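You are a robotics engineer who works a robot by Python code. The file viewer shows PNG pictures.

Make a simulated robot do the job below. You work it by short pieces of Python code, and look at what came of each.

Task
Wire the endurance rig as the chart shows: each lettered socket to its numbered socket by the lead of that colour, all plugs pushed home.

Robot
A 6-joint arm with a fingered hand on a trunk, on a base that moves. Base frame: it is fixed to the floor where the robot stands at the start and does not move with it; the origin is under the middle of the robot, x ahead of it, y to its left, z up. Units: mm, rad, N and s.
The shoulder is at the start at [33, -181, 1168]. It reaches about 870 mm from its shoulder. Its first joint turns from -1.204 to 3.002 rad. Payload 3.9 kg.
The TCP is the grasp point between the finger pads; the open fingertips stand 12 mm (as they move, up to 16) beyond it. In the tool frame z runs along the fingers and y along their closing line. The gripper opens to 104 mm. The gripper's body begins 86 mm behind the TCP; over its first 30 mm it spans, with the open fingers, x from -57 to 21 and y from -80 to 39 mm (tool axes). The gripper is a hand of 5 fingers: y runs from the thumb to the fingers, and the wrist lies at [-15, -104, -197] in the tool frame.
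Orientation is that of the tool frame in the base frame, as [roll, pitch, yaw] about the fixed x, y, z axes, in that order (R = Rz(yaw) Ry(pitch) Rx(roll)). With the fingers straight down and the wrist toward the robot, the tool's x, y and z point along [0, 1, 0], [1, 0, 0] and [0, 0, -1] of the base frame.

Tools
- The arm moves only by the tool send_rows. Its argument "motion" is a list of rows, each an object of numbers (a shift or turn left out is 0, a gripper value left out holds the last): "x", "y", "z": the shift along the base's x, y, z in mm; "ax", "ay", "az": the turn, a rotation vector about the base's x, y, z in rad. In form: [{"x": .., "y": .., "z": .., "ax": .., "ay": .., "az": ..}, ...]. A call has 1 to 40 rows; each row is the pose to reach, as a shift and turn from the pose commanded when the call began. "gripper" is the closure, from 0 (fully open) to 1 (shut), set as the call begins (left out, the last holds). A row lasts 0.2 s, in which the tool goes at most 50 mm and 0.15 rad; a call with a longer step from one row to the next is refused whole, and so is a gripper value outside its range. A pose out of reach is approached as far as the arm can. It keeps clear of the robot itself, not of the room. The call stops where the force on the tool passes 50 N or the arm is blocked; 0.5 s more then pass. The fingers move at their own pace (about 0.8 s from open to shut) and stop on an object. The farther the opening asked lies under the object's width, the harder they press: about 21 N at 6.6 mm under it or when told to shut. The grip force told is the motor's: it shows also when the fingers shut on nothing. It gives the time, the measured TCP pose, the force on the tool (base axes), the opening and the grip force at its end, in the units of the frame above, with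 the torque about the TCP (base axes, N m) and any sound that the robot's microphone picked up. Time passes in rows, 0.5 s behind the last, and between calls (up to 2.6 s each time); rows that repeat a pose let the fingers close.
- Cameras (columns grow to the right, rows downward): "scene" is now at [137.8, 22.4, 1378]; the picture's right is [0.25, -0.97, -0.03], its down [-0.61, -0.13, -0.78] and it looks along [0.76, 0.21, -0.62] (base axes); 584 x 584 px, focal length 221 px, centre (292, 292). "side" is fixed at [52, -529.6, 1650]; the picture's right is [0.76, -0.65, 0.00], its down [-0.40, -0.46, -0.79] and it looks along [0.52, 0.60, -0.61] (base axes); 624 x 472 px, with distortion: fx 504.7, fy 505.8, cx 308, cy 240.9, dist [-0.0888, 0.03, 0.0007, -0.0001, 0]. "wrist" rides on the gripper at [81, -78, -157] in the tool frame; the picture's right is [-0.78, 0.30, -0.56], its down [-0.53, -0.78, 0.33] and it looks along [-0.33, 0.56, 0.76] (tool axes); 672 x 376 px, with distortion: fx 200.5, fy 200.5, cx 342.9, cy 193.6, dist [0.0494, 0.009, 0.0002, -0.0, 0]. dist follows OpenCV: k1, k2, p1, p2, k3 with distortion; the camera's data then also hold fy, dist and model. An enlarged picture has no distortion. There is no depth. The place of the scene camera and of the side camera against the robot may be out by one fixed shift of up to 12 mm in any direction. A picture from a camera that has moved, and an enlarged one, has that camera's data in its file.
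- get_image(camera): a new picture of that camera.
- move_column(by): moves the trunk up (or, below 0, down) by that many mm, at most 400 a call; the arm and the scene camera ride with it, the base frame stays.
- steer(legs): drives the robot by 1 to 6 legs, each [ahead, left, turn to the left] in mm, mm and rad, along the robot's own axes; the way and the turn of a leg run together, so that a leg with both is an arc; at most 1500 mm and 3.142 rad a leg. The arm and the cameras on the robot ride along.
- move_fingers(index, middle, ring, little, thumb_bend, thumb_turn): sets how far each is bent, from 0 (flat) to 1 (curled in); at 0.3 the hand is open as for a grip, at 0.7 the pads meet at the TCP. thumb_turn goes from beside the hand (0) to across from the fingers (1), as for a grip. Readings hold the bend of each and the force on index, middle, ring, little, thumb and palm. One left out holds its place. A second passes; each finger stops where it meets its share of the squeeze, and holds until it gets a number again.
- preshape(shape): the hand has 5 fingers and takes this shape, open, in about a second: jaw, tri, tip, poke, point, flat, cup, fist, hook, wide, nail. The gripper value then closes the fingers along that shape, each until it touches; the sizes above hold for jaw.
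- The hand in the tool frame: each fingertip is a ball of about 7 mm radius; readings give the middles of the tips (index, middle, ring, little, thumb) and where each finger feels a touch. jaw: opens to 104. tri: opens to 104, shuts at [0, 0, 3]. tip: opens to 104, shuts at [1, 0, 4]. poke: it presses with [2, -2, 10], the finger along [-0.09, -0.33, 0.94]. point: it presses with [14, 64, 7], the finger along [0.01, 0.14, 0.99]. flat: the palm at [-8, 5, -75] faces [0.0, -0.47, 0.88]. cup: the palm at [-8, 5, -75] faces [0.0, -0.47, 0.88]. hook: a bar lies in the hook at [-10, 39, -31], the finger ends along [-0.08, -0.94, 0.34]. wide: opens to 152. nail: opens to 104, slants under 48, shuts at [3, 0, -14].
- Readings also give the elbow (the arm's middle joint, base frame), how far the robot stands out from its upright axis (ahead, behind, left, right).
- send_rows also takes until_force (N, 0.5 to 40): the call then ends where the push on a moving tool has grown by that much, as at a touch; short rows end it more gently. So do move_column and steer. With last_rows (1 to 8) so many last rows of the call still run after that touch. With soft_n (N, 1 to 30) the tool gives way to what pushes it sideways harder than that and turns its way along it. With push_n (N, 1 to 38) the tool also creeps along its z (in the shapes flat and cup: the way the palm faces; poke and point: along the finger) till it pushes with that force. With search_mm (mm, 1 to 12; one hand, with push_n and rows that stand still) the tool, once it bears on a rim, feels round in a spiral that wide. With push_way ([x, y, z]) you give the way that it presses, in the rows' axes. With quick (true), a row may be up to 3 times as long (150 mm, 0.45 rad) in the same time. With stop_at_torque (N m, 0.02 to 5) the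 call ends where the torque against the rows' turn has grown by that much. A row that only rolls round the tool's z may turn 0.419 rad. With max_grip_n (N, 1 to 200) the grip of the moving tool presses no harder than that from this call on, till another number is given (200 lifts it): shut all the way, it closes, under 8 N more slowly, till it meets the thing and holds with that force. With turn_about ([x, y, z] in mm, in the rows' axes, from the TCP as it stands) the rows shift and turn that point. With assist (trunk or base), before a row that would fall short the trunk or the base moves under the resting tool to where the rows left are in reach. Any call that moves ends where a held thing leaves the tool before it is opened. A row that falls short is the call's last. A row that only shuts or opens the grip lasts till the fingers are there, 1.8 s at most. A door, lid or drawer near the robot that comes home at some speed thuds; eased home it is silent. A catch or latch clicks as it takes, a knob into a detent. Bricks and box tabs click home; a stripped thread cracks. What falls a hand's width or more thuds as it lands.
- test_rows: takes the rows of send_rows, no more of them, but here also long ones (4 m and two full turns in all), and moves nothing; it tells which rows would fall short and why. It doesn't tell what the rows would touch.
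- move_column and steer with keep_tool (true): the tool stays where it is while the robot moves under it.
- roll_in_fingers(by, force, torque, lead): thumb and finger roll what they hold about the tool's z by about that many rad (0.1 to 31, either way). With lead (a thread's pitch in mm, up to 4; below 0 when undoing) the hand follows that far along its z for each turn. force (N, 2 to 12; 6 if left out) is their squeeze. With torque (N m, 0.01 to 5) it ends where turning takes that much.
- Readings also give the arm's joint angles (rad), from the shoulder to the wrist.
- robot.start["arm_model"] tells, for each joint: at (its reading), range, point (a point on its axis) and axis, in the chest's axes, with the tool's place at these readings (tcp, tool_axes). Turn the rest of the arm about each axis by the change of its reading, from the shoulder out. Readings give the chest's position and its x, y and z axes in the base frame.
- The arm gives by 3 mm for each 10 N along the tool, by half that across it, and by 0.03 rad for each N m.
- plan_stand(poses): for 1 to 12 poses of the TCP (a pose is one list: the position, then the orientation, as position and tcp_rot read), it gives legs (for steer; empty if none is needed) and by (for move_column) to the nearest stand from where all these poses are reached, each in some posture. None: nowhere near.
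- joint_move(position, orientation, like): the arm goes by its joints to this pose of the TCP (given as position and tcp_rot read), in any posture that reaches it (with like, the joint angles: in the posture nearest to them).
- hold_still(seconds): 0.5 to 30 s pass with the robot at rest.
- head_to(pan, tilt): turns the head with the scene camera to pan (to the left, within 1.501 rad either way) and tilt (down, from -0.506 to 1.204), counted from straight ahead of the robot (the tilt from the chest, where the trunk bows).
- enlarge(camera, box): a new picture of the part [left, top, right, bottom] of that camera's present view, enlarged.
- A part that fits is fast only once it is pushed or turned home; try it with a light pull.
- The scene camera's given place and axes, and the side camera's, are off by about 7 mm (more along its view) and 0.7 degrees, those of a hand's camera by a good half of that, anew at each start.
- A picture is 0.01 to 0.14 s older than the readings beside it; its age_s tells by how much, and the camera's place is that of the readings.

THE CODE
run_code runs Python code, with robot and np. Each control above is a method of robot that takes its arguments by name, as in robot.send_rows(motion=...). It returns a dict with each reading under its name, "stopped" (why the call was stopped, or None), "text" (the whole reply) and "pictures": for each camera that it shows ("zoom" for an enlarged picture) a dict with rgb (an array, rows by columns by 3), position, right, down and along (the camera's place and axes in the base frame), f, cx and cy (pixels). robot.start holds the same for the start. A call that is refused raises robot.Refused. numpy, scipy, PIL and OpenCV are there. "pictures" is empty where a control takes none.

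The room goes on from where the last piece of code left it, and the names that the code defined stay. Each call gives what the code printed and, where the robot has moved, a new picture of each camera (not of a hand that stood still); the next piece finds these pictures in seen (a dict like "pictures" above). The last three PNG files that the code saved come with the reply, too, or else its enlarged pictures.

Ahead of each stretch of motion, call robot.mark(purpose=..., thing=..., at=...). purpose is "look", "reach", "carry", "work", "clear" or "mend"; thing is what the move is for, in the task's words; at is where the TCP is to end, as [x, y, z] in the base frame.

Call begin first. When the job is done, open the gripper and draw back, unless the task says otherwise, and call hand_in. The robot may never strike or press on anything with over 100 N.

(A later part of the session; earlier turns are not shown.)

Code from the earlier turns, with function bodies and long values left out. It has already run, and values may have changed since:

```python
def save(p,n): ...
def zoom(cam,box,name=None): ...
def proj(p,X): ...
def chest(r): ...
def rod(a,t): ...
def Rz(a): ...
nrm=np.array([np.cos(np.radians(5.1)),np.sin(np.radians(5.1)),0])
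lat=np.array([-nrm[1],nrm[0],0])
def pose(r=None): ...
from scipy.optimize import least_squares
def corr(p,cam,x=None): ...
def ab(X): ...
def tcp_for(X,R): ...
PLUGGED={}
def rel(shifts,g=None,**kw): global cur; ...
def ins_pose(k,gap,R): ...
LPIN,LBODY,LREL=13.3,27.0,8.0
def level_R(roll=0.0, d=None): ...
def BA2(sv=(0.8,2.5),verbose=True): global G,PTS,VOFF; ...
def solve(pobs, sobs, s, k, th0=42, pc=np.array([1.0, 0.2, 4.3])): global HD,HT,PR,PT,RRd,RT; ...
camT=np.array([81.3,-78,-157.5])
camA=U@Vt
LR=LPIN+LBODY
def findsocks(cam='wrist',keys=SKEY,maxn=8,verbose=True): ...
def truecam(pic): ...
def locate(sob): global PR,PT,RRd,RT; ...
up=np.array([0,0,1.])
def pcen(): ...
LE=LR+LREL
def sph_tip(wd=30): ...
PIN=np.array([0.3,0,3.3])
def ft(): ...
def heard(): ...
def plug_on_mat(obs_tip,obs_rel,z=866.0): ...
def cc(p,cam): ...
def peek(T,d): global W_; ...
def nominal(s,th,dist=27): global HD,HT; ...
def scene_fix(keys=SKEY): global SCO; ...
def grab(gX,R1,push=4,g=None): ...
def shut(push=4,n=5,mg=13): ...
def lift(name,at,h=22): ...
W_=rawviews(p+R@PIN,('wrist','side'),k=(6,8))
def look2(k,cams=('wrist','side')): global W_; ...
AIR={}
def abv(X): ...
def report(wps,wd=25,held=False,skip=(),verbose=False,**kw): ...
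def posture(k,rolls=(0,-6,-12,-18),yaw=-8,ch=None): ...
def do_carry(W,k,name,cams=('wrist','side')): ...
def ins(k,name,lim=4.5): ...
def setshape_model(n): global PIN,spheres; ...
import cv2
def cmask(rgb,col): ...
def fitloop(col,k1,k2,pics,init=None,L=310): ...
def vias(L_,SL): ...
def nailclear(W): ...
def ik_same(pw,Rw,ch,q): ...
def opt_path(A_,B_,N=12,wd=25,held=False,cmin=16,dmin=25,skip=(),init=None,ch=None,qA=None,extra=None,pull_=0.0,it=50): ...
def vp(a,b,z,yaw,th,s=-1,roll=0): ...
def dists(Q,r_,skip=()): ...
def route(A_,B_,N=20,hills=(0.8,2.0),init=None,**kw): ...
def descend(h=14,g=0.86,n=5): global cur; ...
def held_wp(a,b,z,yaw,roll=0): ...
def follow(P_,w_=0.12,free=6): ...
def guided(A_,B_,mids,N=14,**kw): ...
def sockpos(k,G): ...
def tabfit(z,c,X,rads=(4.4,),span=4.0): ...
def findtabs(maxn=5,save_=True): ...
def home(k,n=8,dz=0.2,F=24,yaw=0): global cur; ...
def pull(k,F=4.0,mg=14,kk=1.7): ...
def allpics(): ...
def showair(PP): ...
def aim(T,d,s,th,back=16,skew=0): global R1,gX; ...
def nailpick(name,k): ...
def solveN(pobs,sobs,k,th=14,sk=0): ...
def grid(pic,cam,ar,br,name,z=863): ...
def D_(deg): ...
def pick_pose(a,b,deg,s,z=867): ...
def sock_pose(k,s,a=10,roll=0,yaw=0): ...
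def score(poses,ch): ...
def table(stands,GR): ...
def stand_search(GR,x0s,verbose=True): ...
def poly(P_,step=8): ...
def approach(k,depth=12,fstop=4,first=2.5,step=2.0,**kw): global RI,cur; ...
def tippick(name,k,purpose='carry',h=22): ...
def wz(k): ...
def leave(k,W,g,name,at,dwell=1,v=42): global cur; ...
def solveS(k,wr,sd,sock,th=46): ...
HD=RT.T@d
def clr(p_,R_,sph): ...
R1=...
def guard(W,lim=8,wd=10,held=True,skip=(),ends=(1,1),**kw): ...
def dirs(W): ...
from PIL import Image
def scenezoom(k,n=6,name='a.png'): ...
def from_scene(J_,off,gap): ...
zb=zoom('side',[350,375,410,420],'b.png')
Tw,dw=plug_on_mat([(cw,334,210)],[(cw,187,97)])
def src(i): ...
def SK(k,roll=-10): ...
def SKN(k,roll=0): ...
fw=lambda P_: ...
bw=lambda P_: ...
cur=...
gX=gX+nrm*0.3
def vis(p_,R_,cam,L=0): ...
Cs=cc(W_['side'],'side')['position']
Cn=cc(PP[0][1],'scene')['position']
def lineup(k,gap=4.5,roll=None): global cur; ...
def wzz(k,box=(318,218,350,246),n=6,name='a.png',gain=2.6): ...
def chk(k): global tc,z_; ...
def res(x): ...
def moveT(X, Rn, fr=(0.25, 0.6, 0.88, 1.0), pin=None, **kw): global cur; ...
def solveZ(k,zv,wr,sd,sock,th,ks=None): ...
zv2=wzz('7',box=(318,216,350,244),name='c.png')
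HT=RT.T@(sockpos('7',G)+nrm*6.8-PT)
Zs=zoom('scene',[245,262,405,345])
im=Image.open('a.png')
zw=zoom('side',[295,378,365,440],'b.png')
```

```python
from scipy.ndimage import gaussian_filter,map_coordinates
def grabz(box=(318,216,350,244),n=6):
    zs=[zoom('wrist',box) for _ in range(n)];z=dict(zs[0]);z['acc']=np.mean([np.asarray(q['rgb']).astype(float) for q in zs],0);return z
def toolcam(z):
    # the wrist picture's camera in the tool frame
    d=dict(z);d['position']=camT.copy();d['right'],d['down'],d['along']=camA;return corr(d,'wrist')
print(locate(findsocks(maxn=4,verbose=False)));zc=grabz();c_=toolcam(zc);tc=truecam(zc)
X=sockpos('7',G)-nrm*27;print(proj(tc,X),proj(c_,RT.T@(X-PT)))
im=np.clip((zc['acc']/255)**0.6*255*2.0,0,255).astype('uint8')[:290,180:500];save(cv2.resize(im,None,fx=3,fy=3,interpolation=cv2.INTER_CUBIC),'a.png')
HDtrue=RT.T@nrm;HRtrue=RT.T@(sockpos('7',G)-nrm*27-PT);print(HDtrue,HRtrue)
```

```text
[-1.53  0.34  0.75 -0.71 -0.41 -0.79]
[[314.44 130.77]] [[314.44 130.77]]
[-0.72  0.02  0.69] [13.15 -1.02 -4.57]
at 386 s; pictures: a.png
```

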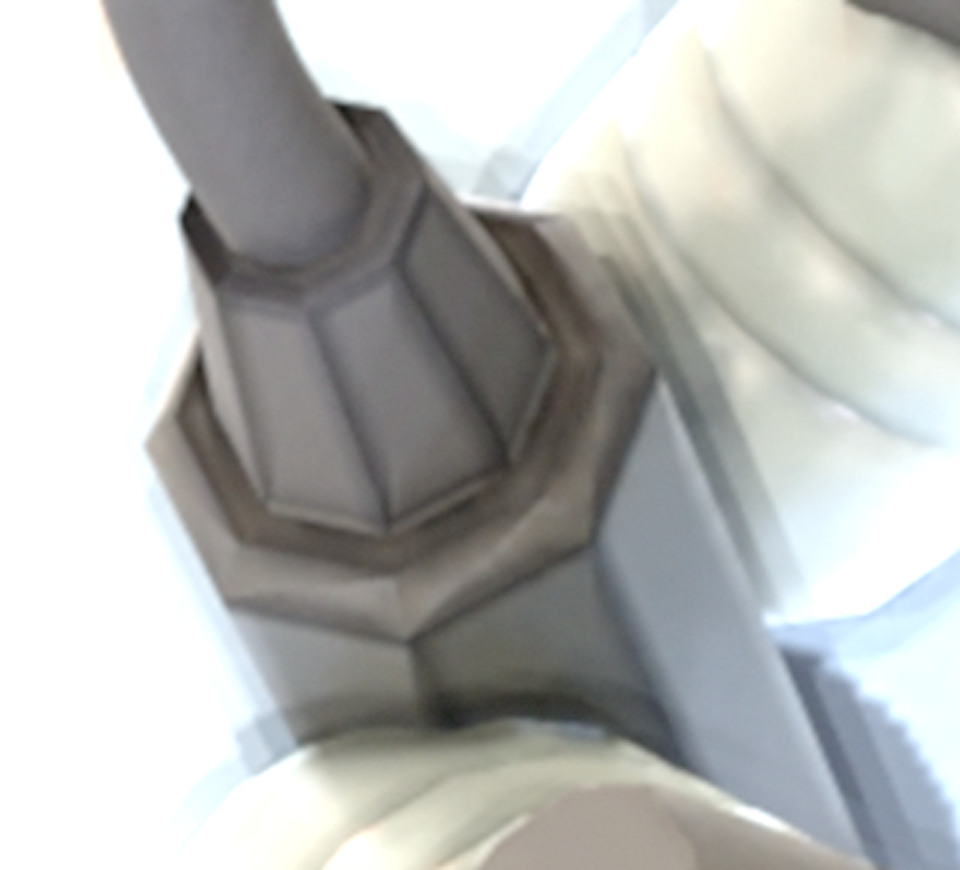

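```python
def plugframe(x):
    # x: rear ring centre (3), theta, skew, phase
    d=np.array([-np.cos(x[3])*np.cos(x[4]),np.sin(x[4]),np.sin(x[3])*np.cos(x[4])]);e1=np.array([0,1.,0]);e1-=d*(e1@d);e1/=np.linalg.norm(e1);e2=np.cross(d,e1);return d,e1,e2
def vert(x,S,ring,i,t=0):
    d,e1,e2=plugframe(x);r_,l_={'A':(S[0],0),'B':(S[1],S[3]),'C':(S[2],S[4])}[ring];a=x[5]+i*np.pi/4*SG
    return x[:3]-d*(l_-t)+r_*(np.cos(a)*e1+np.sin(a)*e2)
def vres(x,S,c_,obs,lines):
    o=[]
    for ring,i,u,v in obs: o+=list(proj(c_,vert(x,S,ring,i))[0]-[u,v])
    for i,u,v in lines:
        P0,P1=proj(c_,[vert(x,S,'A',i),vert(x,S,'A',i,20)]);n_=np.array([P1[1]-P0[1],P0[0]-P1[0]]);o.append((np.array([u,v])-P0)@n_/np.linalg.norm(n_))
    return np.array(o)
U=lambda u,v,x0=180,y0=0:((u+0.5)/3-0.5+x0,(v+0.5)/3-0.5+y0)
obs=[(r_,i,*U(u,v)) for r_,i,u,v in (('A',0,146,445),('A',1,226,604),('A',2,411,645),('A',3,593,546),('A',4,661,372),('B',0,181,217),('B',1,215,297),('B',2,307,317),('B',3,400,268),('B',4,428,183),('B',5,385,108),('C',1,268,508),('C',2,387,533),('C',3,508,463),('C',4,553,345))]
lines=[(i,*U(u,v)) for i,u,v in ((0,297,742),(4,873,865))]
th0=np.arctan2(HDtrue[2],-HDtrue[0]);sk0=np.arcsin(HDtrue[1]);best_=[]
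for SG in (1,-1):
    for ph in np.arange(0,6.28,0.8):
        f=lambda y:np.r_[vres(y[:6],y[6:],c_,obs,lines),(y[3]-th0)/0.006,(y[4]-sk0)/0.006,((y[:3]-HRtrue)@HDtrue-0.7)/0.3]
        r=least_squares(f,np.r_[HRtrue,th0,sk0,ph,6,3,4.2,10,0.7]);best_.append((r.cost,SG,r.x,r.fun))
best_.sort(key=lambda t:t[0]);_,SG,y,fun=best_[0];print(SG,y.round(2),np.degrees(y[3:5]-[th0,sk0]).round(2),fun.round(1));SHP=y[6:].copy()
r=least_squares(lambda x:np.r_[vres(x,SHP,c_,obs,lines),((x[:3]-HRtrue)@HDtrue-0.7)/1.5],y[:6]);d,_,_=plugframe(r.x);print('free fit: tip - socket',ab(PT+RT@(r.x[:3]+d*39.6))-ab(sockpos('7',G)))
Cv=np.linalg.inv(r.jac.T@r.jac);print('sd of angles per px',np.degrees(np.sqrt(np.diag(Cv))[3:5]))
```

```text
-1 [12.8  -1.06 -3.92  0.76  0.02  4.33  5.92  2.77  3.9   9.45  1.65] [-0.33  0.23] [-0.7  0.9 -0.8  0.   0.1  0.6  0.2  0.6 -0.4 -1.3 -1.3  1.5  0.4 -0.4 -0.1 -0.6 -1.6 -0.1  0.2 -0.3  1.1  0.4 -0.3 -1.8  1.3 -0.9  1.1  0.7  0.9
  0.6 -1.1  1.4 -1.   0.7 -0. ]
free fit: tip - socket [-13.34   0.12   0.02]
sd of angles per px [0.23 0.26]
at 386 s; pictures: none, as the robot has not moved
```

```python
def crop3(z,name='a.png',x0=160,gain=2.0,gam=0.6):
    a=z.get('acc');a=np.asarray(z['rgb']).astype(float) if a is None else a
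    im=np.clip((a/255)**gam*255*gain,0,255).astype('uint8')[:310,x0:x0+360];save(cv2.resize(im,None,fx=3,fy=3,interpolation=cv2.INTER_CUBIC),name)
def vfit(z,V,Ln=(),x0=160,L0=11.5,pc=None):
    c_=toolcam(z);obs=[(n[0],int(n[1:]),*U(u,v,x0)) for n,(u,v) in V.items()];ln=[(i,*U(u,v,x0)) for i,u,v in Ln];pc=pcen() if pc is None else pc;out=[]
    def f(x):
        d,_,_=plugframe(x);return np.r_[vres(x,SHP,c_,obs,ln),((pc-x[:3])@d-L0)/1.5]
    for ph in np.arange(0,6.28,0.8): r=least_squares(f,np.r_[pc-L0*np.array([-.7,0,.7]),0.75,0,ph]);out.append((r.cost,r.x,r.fun))
    _,x,fun=min(out,key=lambda t:t[0]);d,e1,e2=plugframe(x);tip=x[:3]+d*39.6;q=pc-tip
    print('theta %.1f skew %.1f phase %.0f'%tuple(np.degrees([x[3],x[4],x[5]%(np.pi/4)])),'HT',tip.round(2),'pinch from tip %.1f, left %.1f, above %.1f'%(-q@d,q@e1,q@e2),'res',fun.round(1));return tip,d
crop3(zv2)
```

```text
at 386 s; pictures: a.png
```

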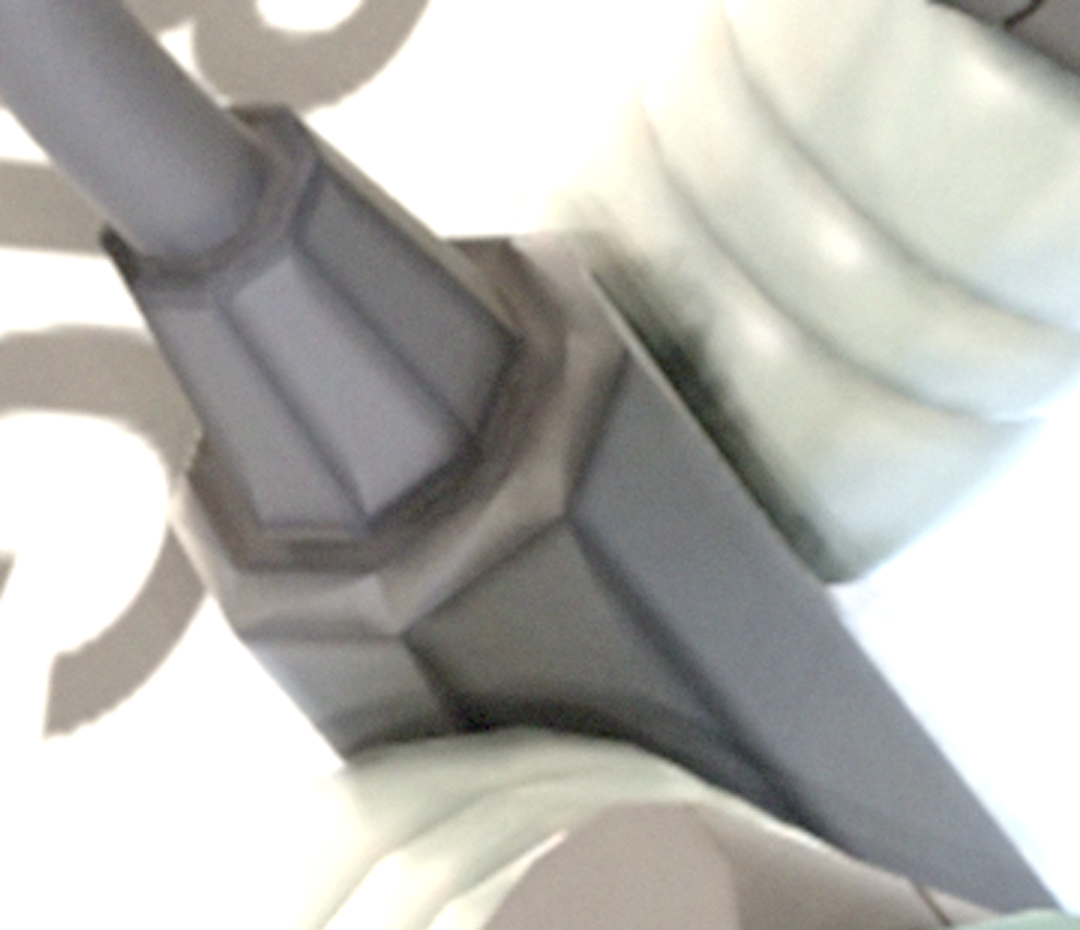

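```python
t_,d_=vfit(zv2,{'A0':(168,520),'A1':(243,640),'A2':(404,638),'A3':(569,519),'A4':(633,352),'B0':(100,238),'B1':(140,303),'B2':(220,305),'B3':(296,245),'B4':(318,160),'B5':(288,106),'C1':(260,532),'C2':(370,528),'C3':(474,445),'C4':(519,344)},[(1,345,760),(4,1062,908),(3,810,815)],pc=np.array([2,-0.4,4.1]))
th_=np.radians(31.1);dd=t_-np.array([-21.86,0.27,20.45]);print('true tip against the assumed one: ahead %.1f left %.1f up %.1f'%(dd@[-np.cos(th_),0,np.sin(th_)],dd[1],dd@[-np.sin(th_),0,-np.cos(th_)]))
```

```text
theta 28.7 skew -1.4 phase 19 HT [-23.29  -0.62  20.91] pinch from tip 30.2, left -0.5, above 2.6 res [ 0.1 -1.7 -0.5 -0.8  2.   1.1  1.2  0.5 -1.4 -0.6 -0.   2.  -1.8 -0.8 -1.8 -1.5 -1.2 -0.7  1.2  0.9 -0.8  0.5  0.9 -1.1  1.2  0.8  2.1  2.  -0.2
 -1.6 -0.5  1.   0.7 -1.4]
true tip against the assumed one: ahead 1.5 left -0.9 up 0.3
at 386 s; pictures: none, as the robot has not moved
```

```python
AIR['black']=poly([(36,-288,919),(70,-289,908),(105,-290,884),(135,-280,866),(158,-255,862)])
Tp,dp_=plug_on_mat([(cc(zw,'side'),484,429)],[(cc(zw,'side'),324,302)]);Tp=Tp-lat*1.6+nrm*0.5
aim(Tp,dp_,-1,47,16)
p,R=pose();Ra=rod(up,-0.07)@R
A_=(p-nrm*16+up*24-lat*6+R@PIN-Ra@PIN,Ra);B_=(tcp_for(gX+up*45-dp_*5,R1),R1)
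W=[(p-nrm*5+up*11,R),A_]+opt_path(A_,B_,N=14,wd=24,cmin=18,dmin=40)+[(tcp_for(gX+up*14,R1),R1)]
ok=report(W,wd=22) and guard(W,lim=7,wd=20,held=False,ends=(2,1));print(ok)
```

```text
tip [ 252.22 -436.9   866.  ] dir -83.7 len 48.1
rows 15 det 66.29 margin 0.63 err 0.2 dq 0.35 {'rig': (12.6, 'itip', 0), 'rail': (34.6, 'itip', 0), 'mat': (13.7, 'itip', 14), 'plugs': (10.4, 'itip', 0), 'cords': (6.8, 'imcp', 0)}
 pinch [[21, -292, 940], [49, -309, 951], [68, -325, 939], [82, -336, 921], [95, -345, 907], [110, -353, 899], [126, -360, 898], [144, -367, 897], [162, -374, 897], [181, -381, 897], [201, -388, 899], [220, -394, 903], [242, -400, 909], [253, -406, 905], [252, -409, 882]]
every row is in reach
clearances [7, 18, 22, 23, 25, 29, 27, 27, 27, 28, 29, 34, 41, 37, 14]
True
at 386 s; pictures: scene, wrist, side
```

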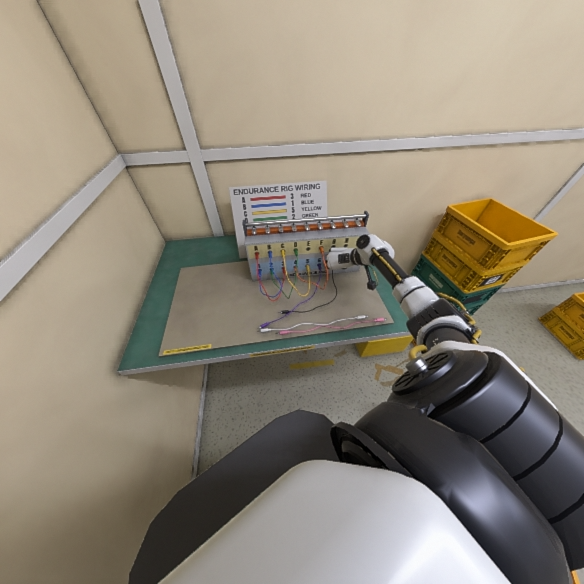

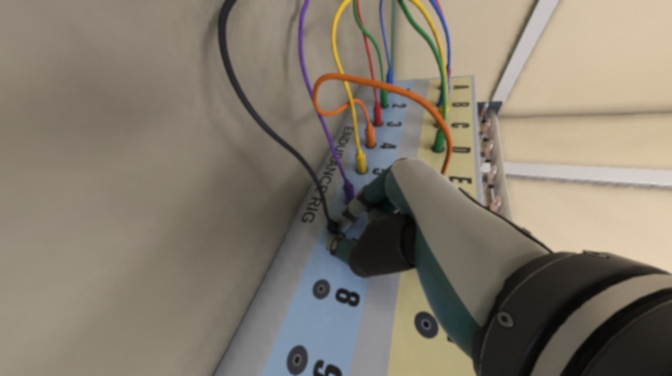

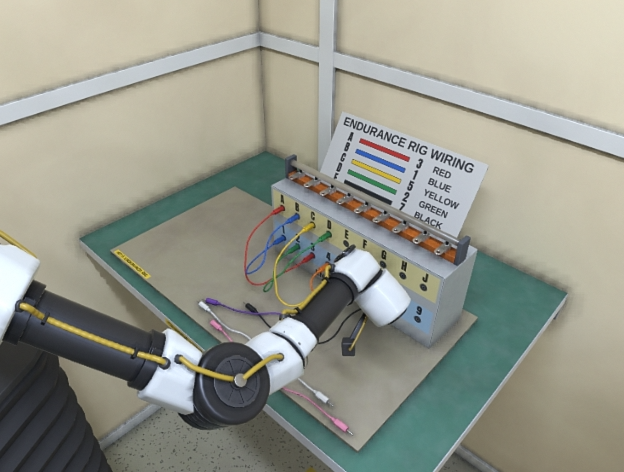

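```python
mids=[vp(62,-330,944,-8,45),vp(125,-378,936,-35,46),vp(200,-402,924,-65,47)]
W=[(p-nrm*5+up*11,R),A_]+guided(A_,B_,mids,N=14,wd=24,cmin=18,dmin=40)+[(tcp_for(gX+up*14,R1),R1)]
ok=report(W,wd=22) and guard(W,lim=12,wd=20,held=False,ends=(1,1));print(ok)
if ok:
    leave('7',W,0.82,'pink lead, right plug',tcp_for(gX,R1),dwell=1);ft();peek(Tp,dp_)
```

```text
rows 14 det 39.37 margin 0.58 err 0.2 dq 0.44 {'rig': (13.6, 'itip', 0), 'rail': (35.6, 'itip', 0), 'mat': (13.7, 'itip', 13), 'plugs': (11.0, 'itip', 0), 'cords': (6.5, 'imcp', 0)}
 pinch [[22, -292, 941], [40, -313, 950], [59, -332, 948], [79, -348, 945], [96, -361, 943], [113, -370, 939], [131, -378, 935], [151, -386, 931], [172, -393, 927], [194, -397, 923], [216, -400, 919], [238, -403, 915], [253, -406, 905], [252, -409, 882]]
every row is in reach
clearances [6, 17, 29, 42, 51, 57, 64, 61, 57, 53, 50, 47, 37, 14]
True
every row is in reach
{'clock': 389.7, 'stopped': None, 'position': [414.6, -193.7, 882.6], 'tcp_rot': [-3.137, 0.819, 1.689], 'wrist_force': [0.2, -0.6, 0.5], 'grip_width': 20.0, 'grasp_force': 0.1, 'joint angles': [-0.466, 0.667, 0.0, 1.806, -0.435, -1.251, 0.639]}
[] err [-0.44  1.7  -1.37]
  tips [0.7, 17.6, 4.8] [0.4, -17.1, 3.8] touch None
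wrist fingers [[402.0, 106.0], [337.0, 299.0]] pinch,tip,relief [[305.0, 184.0], [326.0, 256.0], [272.0, 121.0]]
side fingers [[365.0, 172.0], [263.0, 272.0]] pinch,tip,relief [[317.0, 255.0], [420.0, 341.0], [249.0, 205.0]]
at 390 s; pictures: scene, wrist, side, a.png, b.png
```

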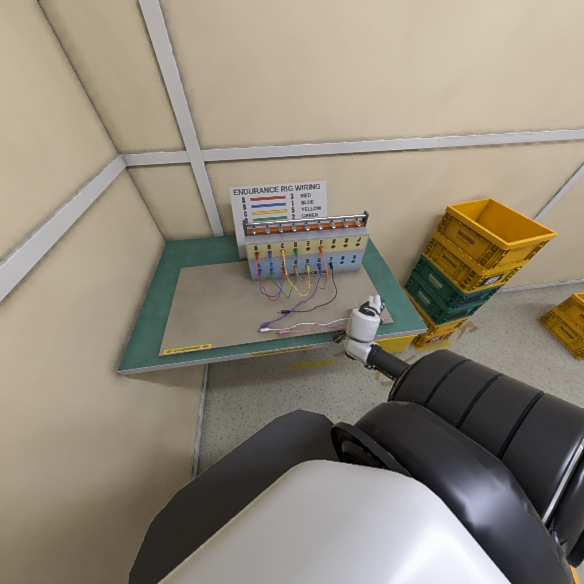

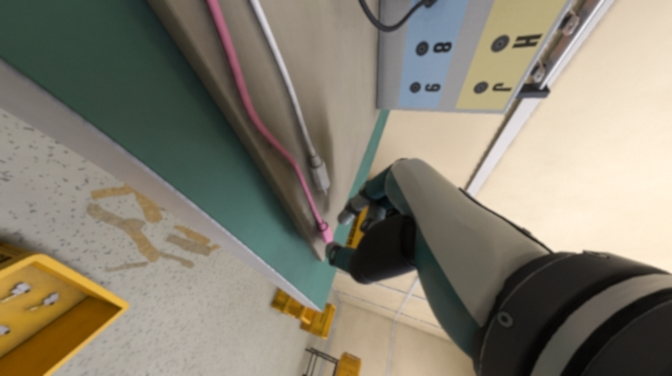

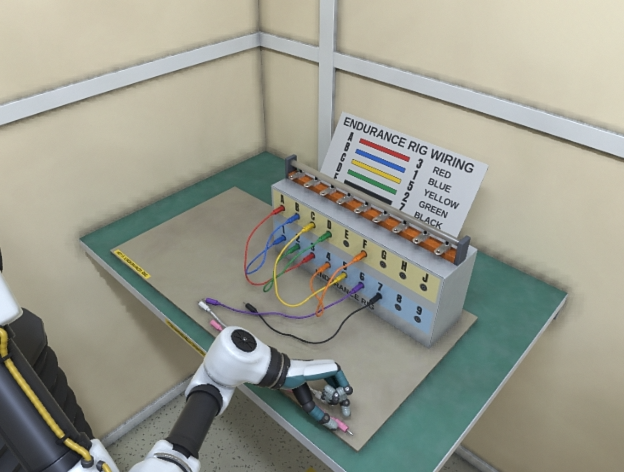

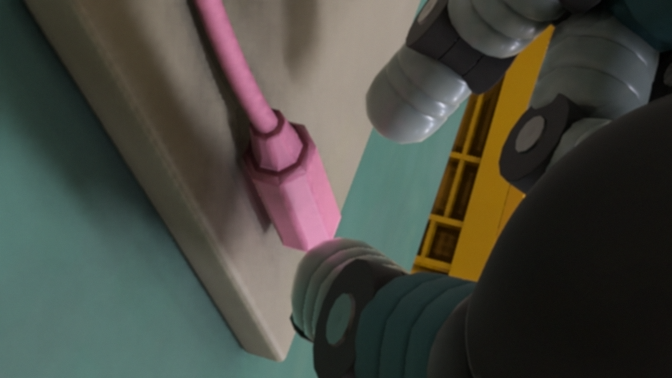

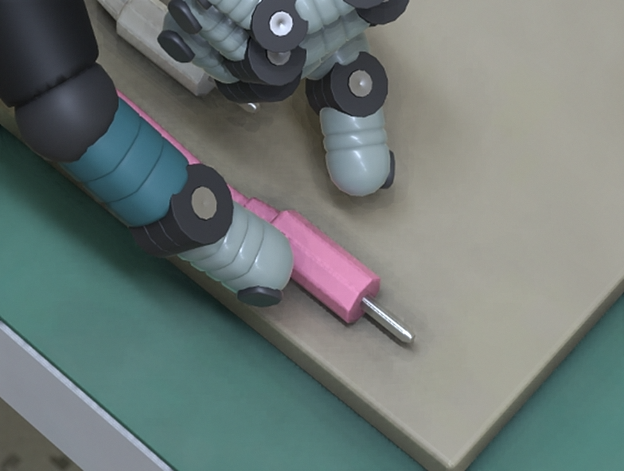

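```python
gX=gX-nrm*0.2-dp_*0.5
ok=grab(gX,R1,g=0.84,push=5);p,R=pose()
if (p+R@PIN)[2]<868.6:
    shut(push=5);print(cur['touch'])
    if min(cur['finger forces'][0],cur['finger forces'][4])>4:
        lift('pink lead, right plug to socket 8',sockpos('8',G)-nrm*35)
    nominal(-1,47,29);look2('8');z1=grabz();crop3(z1,'c.png',gain=1.15,gam=0.9)
```

```text
{'clock': 390.4, 'stopped': None, 'position': [414.9, -196.0, 870.6], 'wrist_force': [-0.6, 0.1, -0.5], 'torque': [0.01, 0.03, -0.01], 'grip_width': 19.6, 'grasp_force': 0.0, 'finger forces': [0.1, 0.1, 0.0, 0.0, 0.0, 0.0]}
{'clock': 391.3, 'stopped': None, 'position': [416.3, -196.4, 869.0], 'wrist_force': [-1.3, -0.3, 4.9], 'torque': [-0.06, -0.08, 0.01], 'grip_width': 17.4, 'grasp_force': 0.0, 'finger forces': [4.9, 0.0, 0.1, 0.0, 0.0, 0.0]}
  tips [0.5, 14.3, 4.4] [-0.5, -16.1, 2.2] touch [[2.3, 15.7, 12.8], None, None, None, None]
  pinch [ 251.29 -410.32  866.54] target [ 252.69 -408.71  867.5 ]
{'clock': 393.0, 'stopped': None, 'position': [417.0, -195.1, 869.3], 'wrist_force': [2.5, 0.3, 6.0], 'torque': [-0.05, -0.1, 0.01], 'grip_width': 4.5, 'grasp_force': 13.1, 'finger forces': [16.2, 0.0, 0.0, 0.0, 11.5, 0.0]}
  tips [1.2, 8.9, 5.2] [-0.8, -11.3, 2.1] touch [[2.7, 6.7, 6.3], None, None, None, [1.2, -6.7, 4.2]]
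  pinch [ 250.48 -409.08  866.84]
[[2.7, 6.7, 6.3], None, None, None, [1.2, -6.7, 4.2]]
{'clock': 394.0, 'stopped': None, 'position': [414.3, -196.5, 888.9], 'wrist_force': [0.1, -0.7, 0.3], 'torque': [0.0, 0.04, -0.03], 'grip_width': 4.0, 'grasp_force': 6.0, 'finger forces': [5.8, 0.0, 0.1, 0.1, 5.8, 0.0]}
  tips [2.2, 7.7, 5.4] [0.0, -14.4, 3.3] touch [[2.5, 2.6, 4.9], None, None, None, [1.9, -8.3, 4.1]]
wrist tip,front,rear,relief,socket [[355.0, 246.0], [345.0, 215.0], [320.0, 141.0], [311.0, 113.0], [803.0, -937.0]]
side tip,front,rear,relief,socket [[397.0, 300.0], [349.0, 262.0], [254.0, 188.0], [224.0, 164.0], [736.0, -656.0]]
at 394 s; pictures: scene, wrist, side, a.png, b.png, c.png
```

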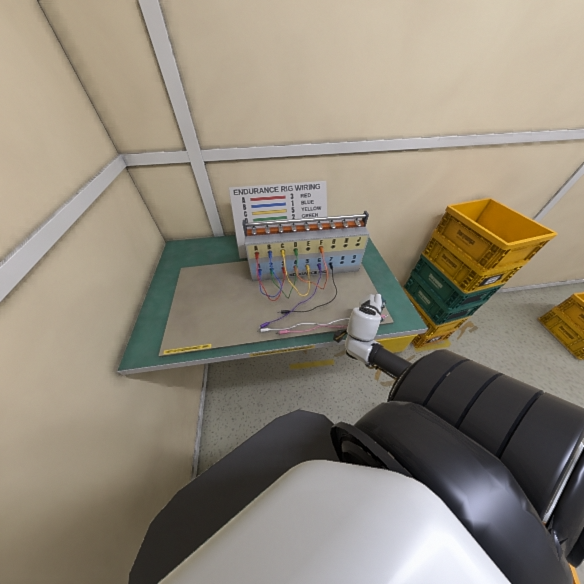

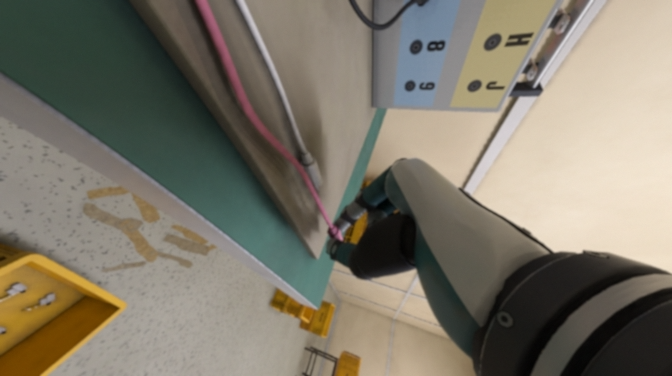

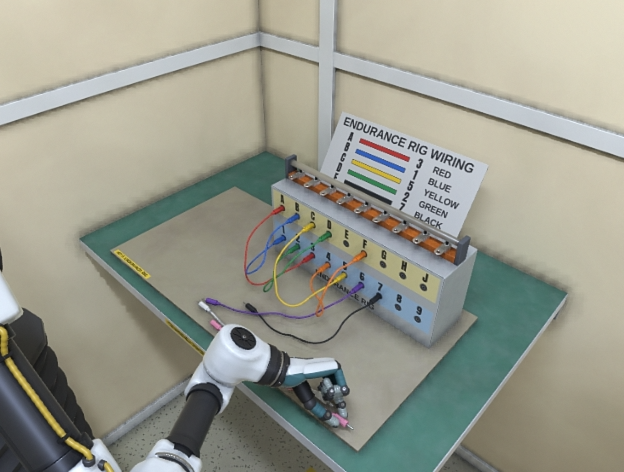

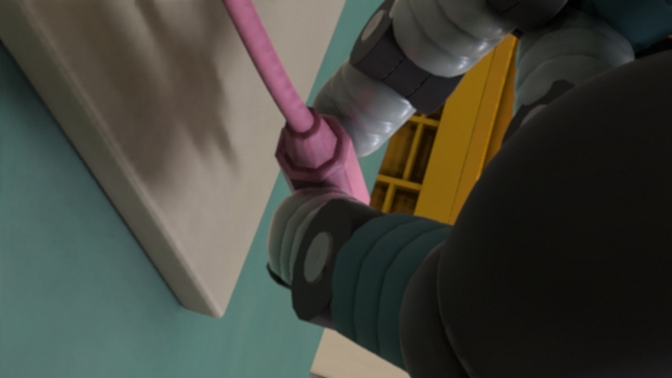

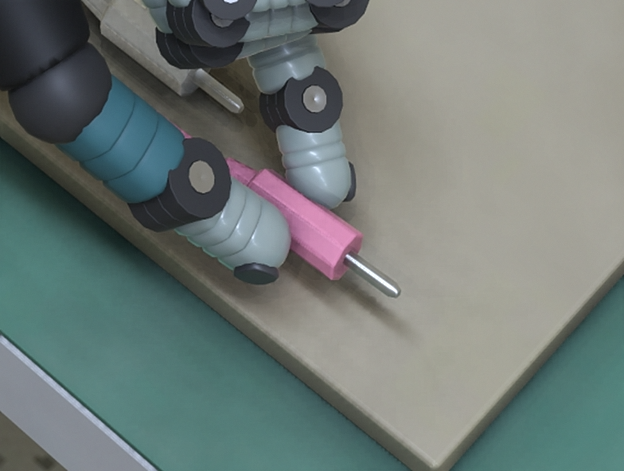

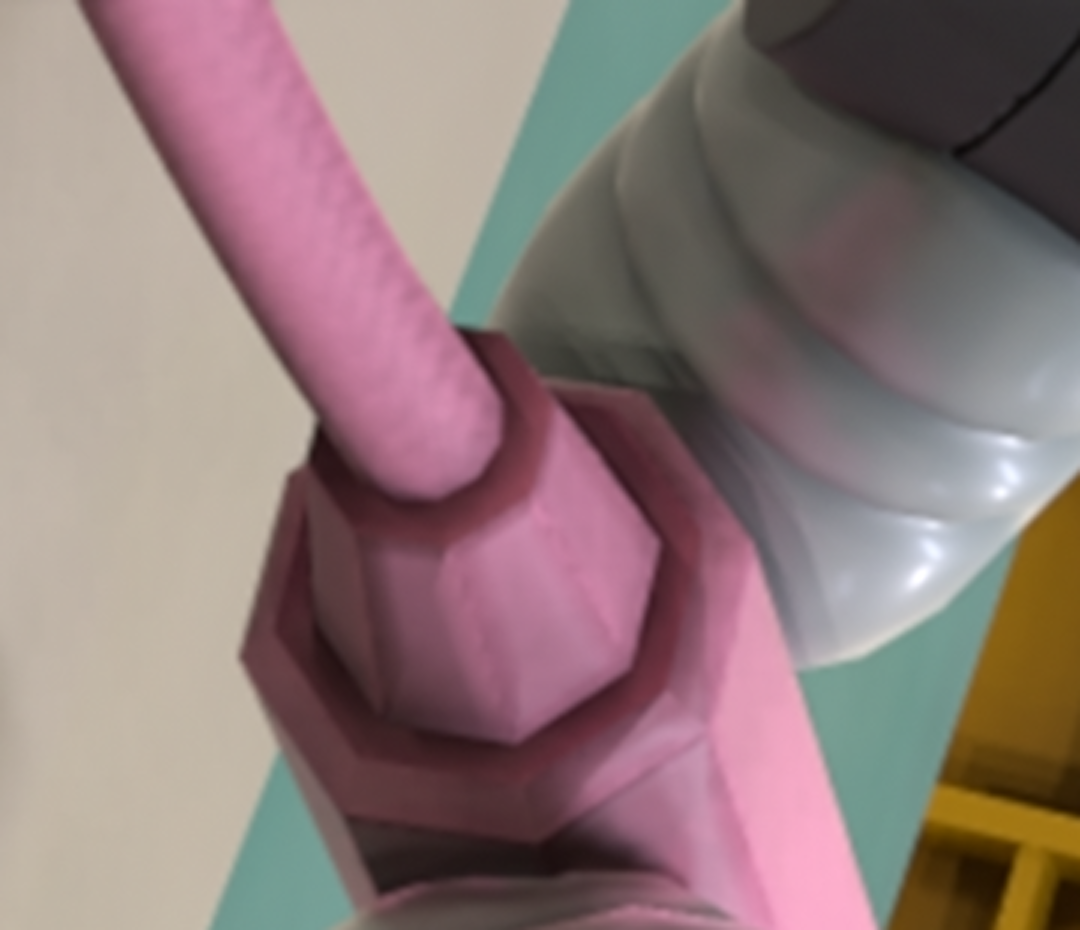

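```python
e=solve([('wrist',W_['wrist'],50,303,122),('wrist',W_['wrist'],LR,310,151),('side',W_['side'],0,398,293),('side',W_['side'],LPIN,350,258)],findsocks(maxn=3),-1,'8',47,pc=pcen())
HT1,HD1=HT.copy(),HD.copy()
t1,d1=vfit(z1,{'A0':(241,657),'A1':(345,815),'A2':(545,843),'A3':(712,737),'A4':(754,543),'A5':(647,394),'A7':(291,477),'B0':(308,466),'B1':(357,535),'B2':(448,547),'B3':(532,498),'B4':(553,400),'B5':(503,335),'C1':(388,716),'C2':(518,744),'C3':(632,672),'C4':(662,545)},[(4,877,929),(0,363,907)])
def cmp(t_,d_):
    e1=np.array([0,1.,0]);e2=np.cross(d_,e1);q=t_-HT;print('corner fit against the present estimate: ahead %.1f left %.1f up %.1f'%(q@d_,q@e1,q@e2*np.sign(-e2[0])))
cmp(t1,d1)
for yw,rl,db in ((0,0,0),(0,-10,0),(0,-18,0),(-8,-10,0),(-8,-16,0),(-14,-10,0),(-14,-10,-8),(-18,-6,-10),(8,8,0)):
    R3=Rz(np.radians(yw))@level_R(np.radians(rl));p3=ins_pose('8',8,R3)+lat*db;c_=clr(p3,R3,sph_tip(10))
    print((yw,rl,db),'side',vis(p3,R3,Cs),vis(p3,R3,Cs,10),'scene',vis(p3,R3,Cn),c_['cords'],c_['plugs'],np.round(score([(p3,R3)],chest(cur))[0][:2],2))
```

```text
8 [-1.52  1.66]; H [-2.55  1.85]; 9 [-1.43  1.17]; 
HT [-18.6   -2.05  26.11] theta 45.9 skew 3.3 pinch from tip 29.7 dpose [-0.24  0.92  1.17 -1.38 -1.23  1.84  0.    0.  ]
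res [-0.9  0.   1.4 -0.5  0.5  0.  -0.7  0.4] [-0.3 -0.1  1.  -0.3 -0.7  0.6] [-0.3  0.5 -0.3]
tip - socket (a,b,z) [ 253.62 -101.35  -34.21] yaw -85.0 pitch 1.2
theta 48.5 skew 4.1 phase 17 HT [-16.97  -0.85  27.75] pinch from tip 29.9, left -0.1, above 1.5 res [ 0.7  1.6  0.1  0.8 -1.2  1.9  0.1 -0.6  0.5  1.4  0.8  1.   0.2  0.  -0.8 -1.3 -0.4  0.5  1.   1.4  0.8 -0.4  1.2  2.1  0.8 -0.6 -0.6  0.1 -0.9
 -2.5 -1.2 -3.3 -1.4 -2.3 -1.3  1.1 -1.2]
corner fit against the present estimate: ahead 0.2 left 1.2 up -2.3
(0, 0, 0) side (-36.0, 'wrist') (-41.4, 'wrist') scene (-0.4, 'mpip') (20.7, 'idip') (18.3, 'itip') [  1.03 103.01]
(0, -10, 0) side (-30.7, 'wrist') (-35.1, 'wrist') scene (-4.5, 'palm') (16.4, 'idip') (15.9, 'idip') [  1.   109.43]
(0, -18, 0) side (-10.0, 'wrist') (-12.9, 'wrist') scene (-16.8, 'palm') (13.4, 'idip') (13.8, 'idip') [  0.95 124.18]
(-8, -10, 0) side (-6.8, 'wrist') (-11.5, 'wrist') scene (-17.5, 'palm') (11.1, 'idip') (9.3, 'idip') [  0.93 111.36]
(-8, -16, 0) side (7.9, 'wrist') (4.0, 'wrist') scene (-26.8, 'palm') (8.7, 'idip') (7.4, 'idip') [  0.9  128.06]
(-14, -10, 0) side (11.0, 'wrist') (5.8, 'wrist') scene (-27.0, 'palm') (7.4, 'idip') (4.6, 'idip') [  0.88 119.39]
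(-14, -10, -8) side (9.4, 'wrist') (4.2, 'wrist') scene (-26.0, 'palm') (13.5, 'idip') (10.6, 'idip') [  0.9  115.09]
(-18, -6, -10) side (12.8, 'wrist') (6.9, 'wrist') scene (-26.0, 'palm') (14.6, 'idip') (10.7, 'idip') [  0.88 107.98]
(8, 8, 0) side (-26.4, 'palm') (-31.0, 'palm') scene (-1.6, 'mpip') (27.2, 'itip') (23.2, 'itip') [  0.67 116.04]
at 394 s; pictures: 1997_zoom.png, 1998_zoom.png, 1999_zoom.png
```

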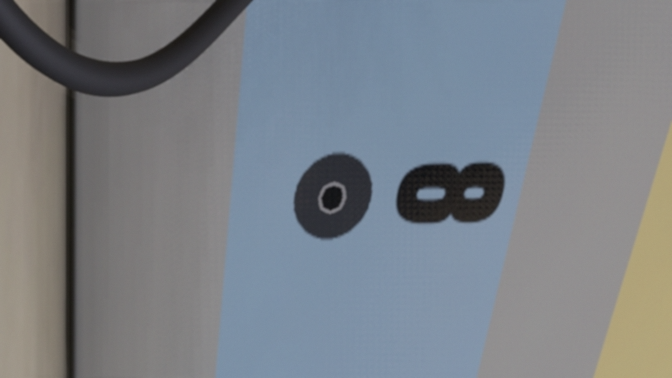

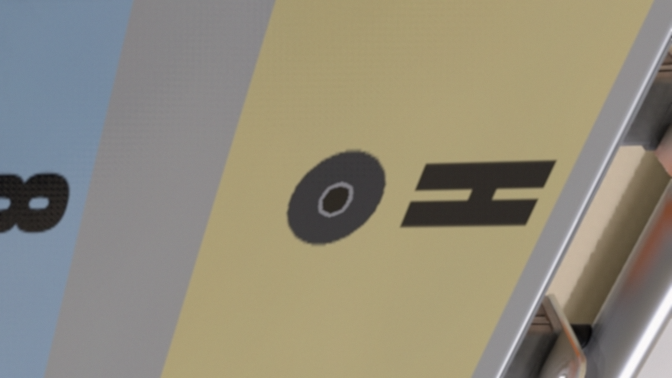

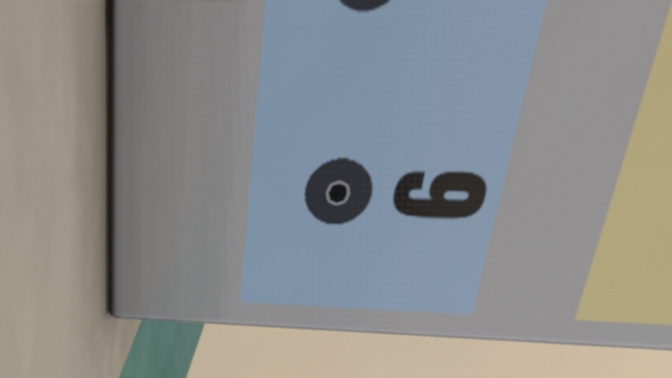

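```python
zwm=grabz(box=(296,147,336,183));a=zwm['acc'];save(cv2.resize(np.clip((a/255)**0.9*255*1.35,0,255).astype('uint8')[:,150:530],None,fx=3,fy=3,interpolation=cv2.INTER_CUBIC),'a.png')
print(proj(truecam(zwm),[Tw-dw*L for L in (0,LPIN,LR,LE)]).round())
save(cv2.resize(np.asarray(zb['rgb'])[130:380,180:460],None,fx=4,fy=4,interpolation=cv2.INTER_CUBIC),'b.png')
save(cv2.resize(np.asarray(zw['rgb'])[270:460,300:510],None,fx=5,fy=5,interpolation=cv2.INTER_CUBIC),'c.png')
```

```text
[[372. 469.]
 [338. 370.]
 [254. 126.]
 [222.  31.]]
at 394 s; pictures: a.png, b.png, c.png
```

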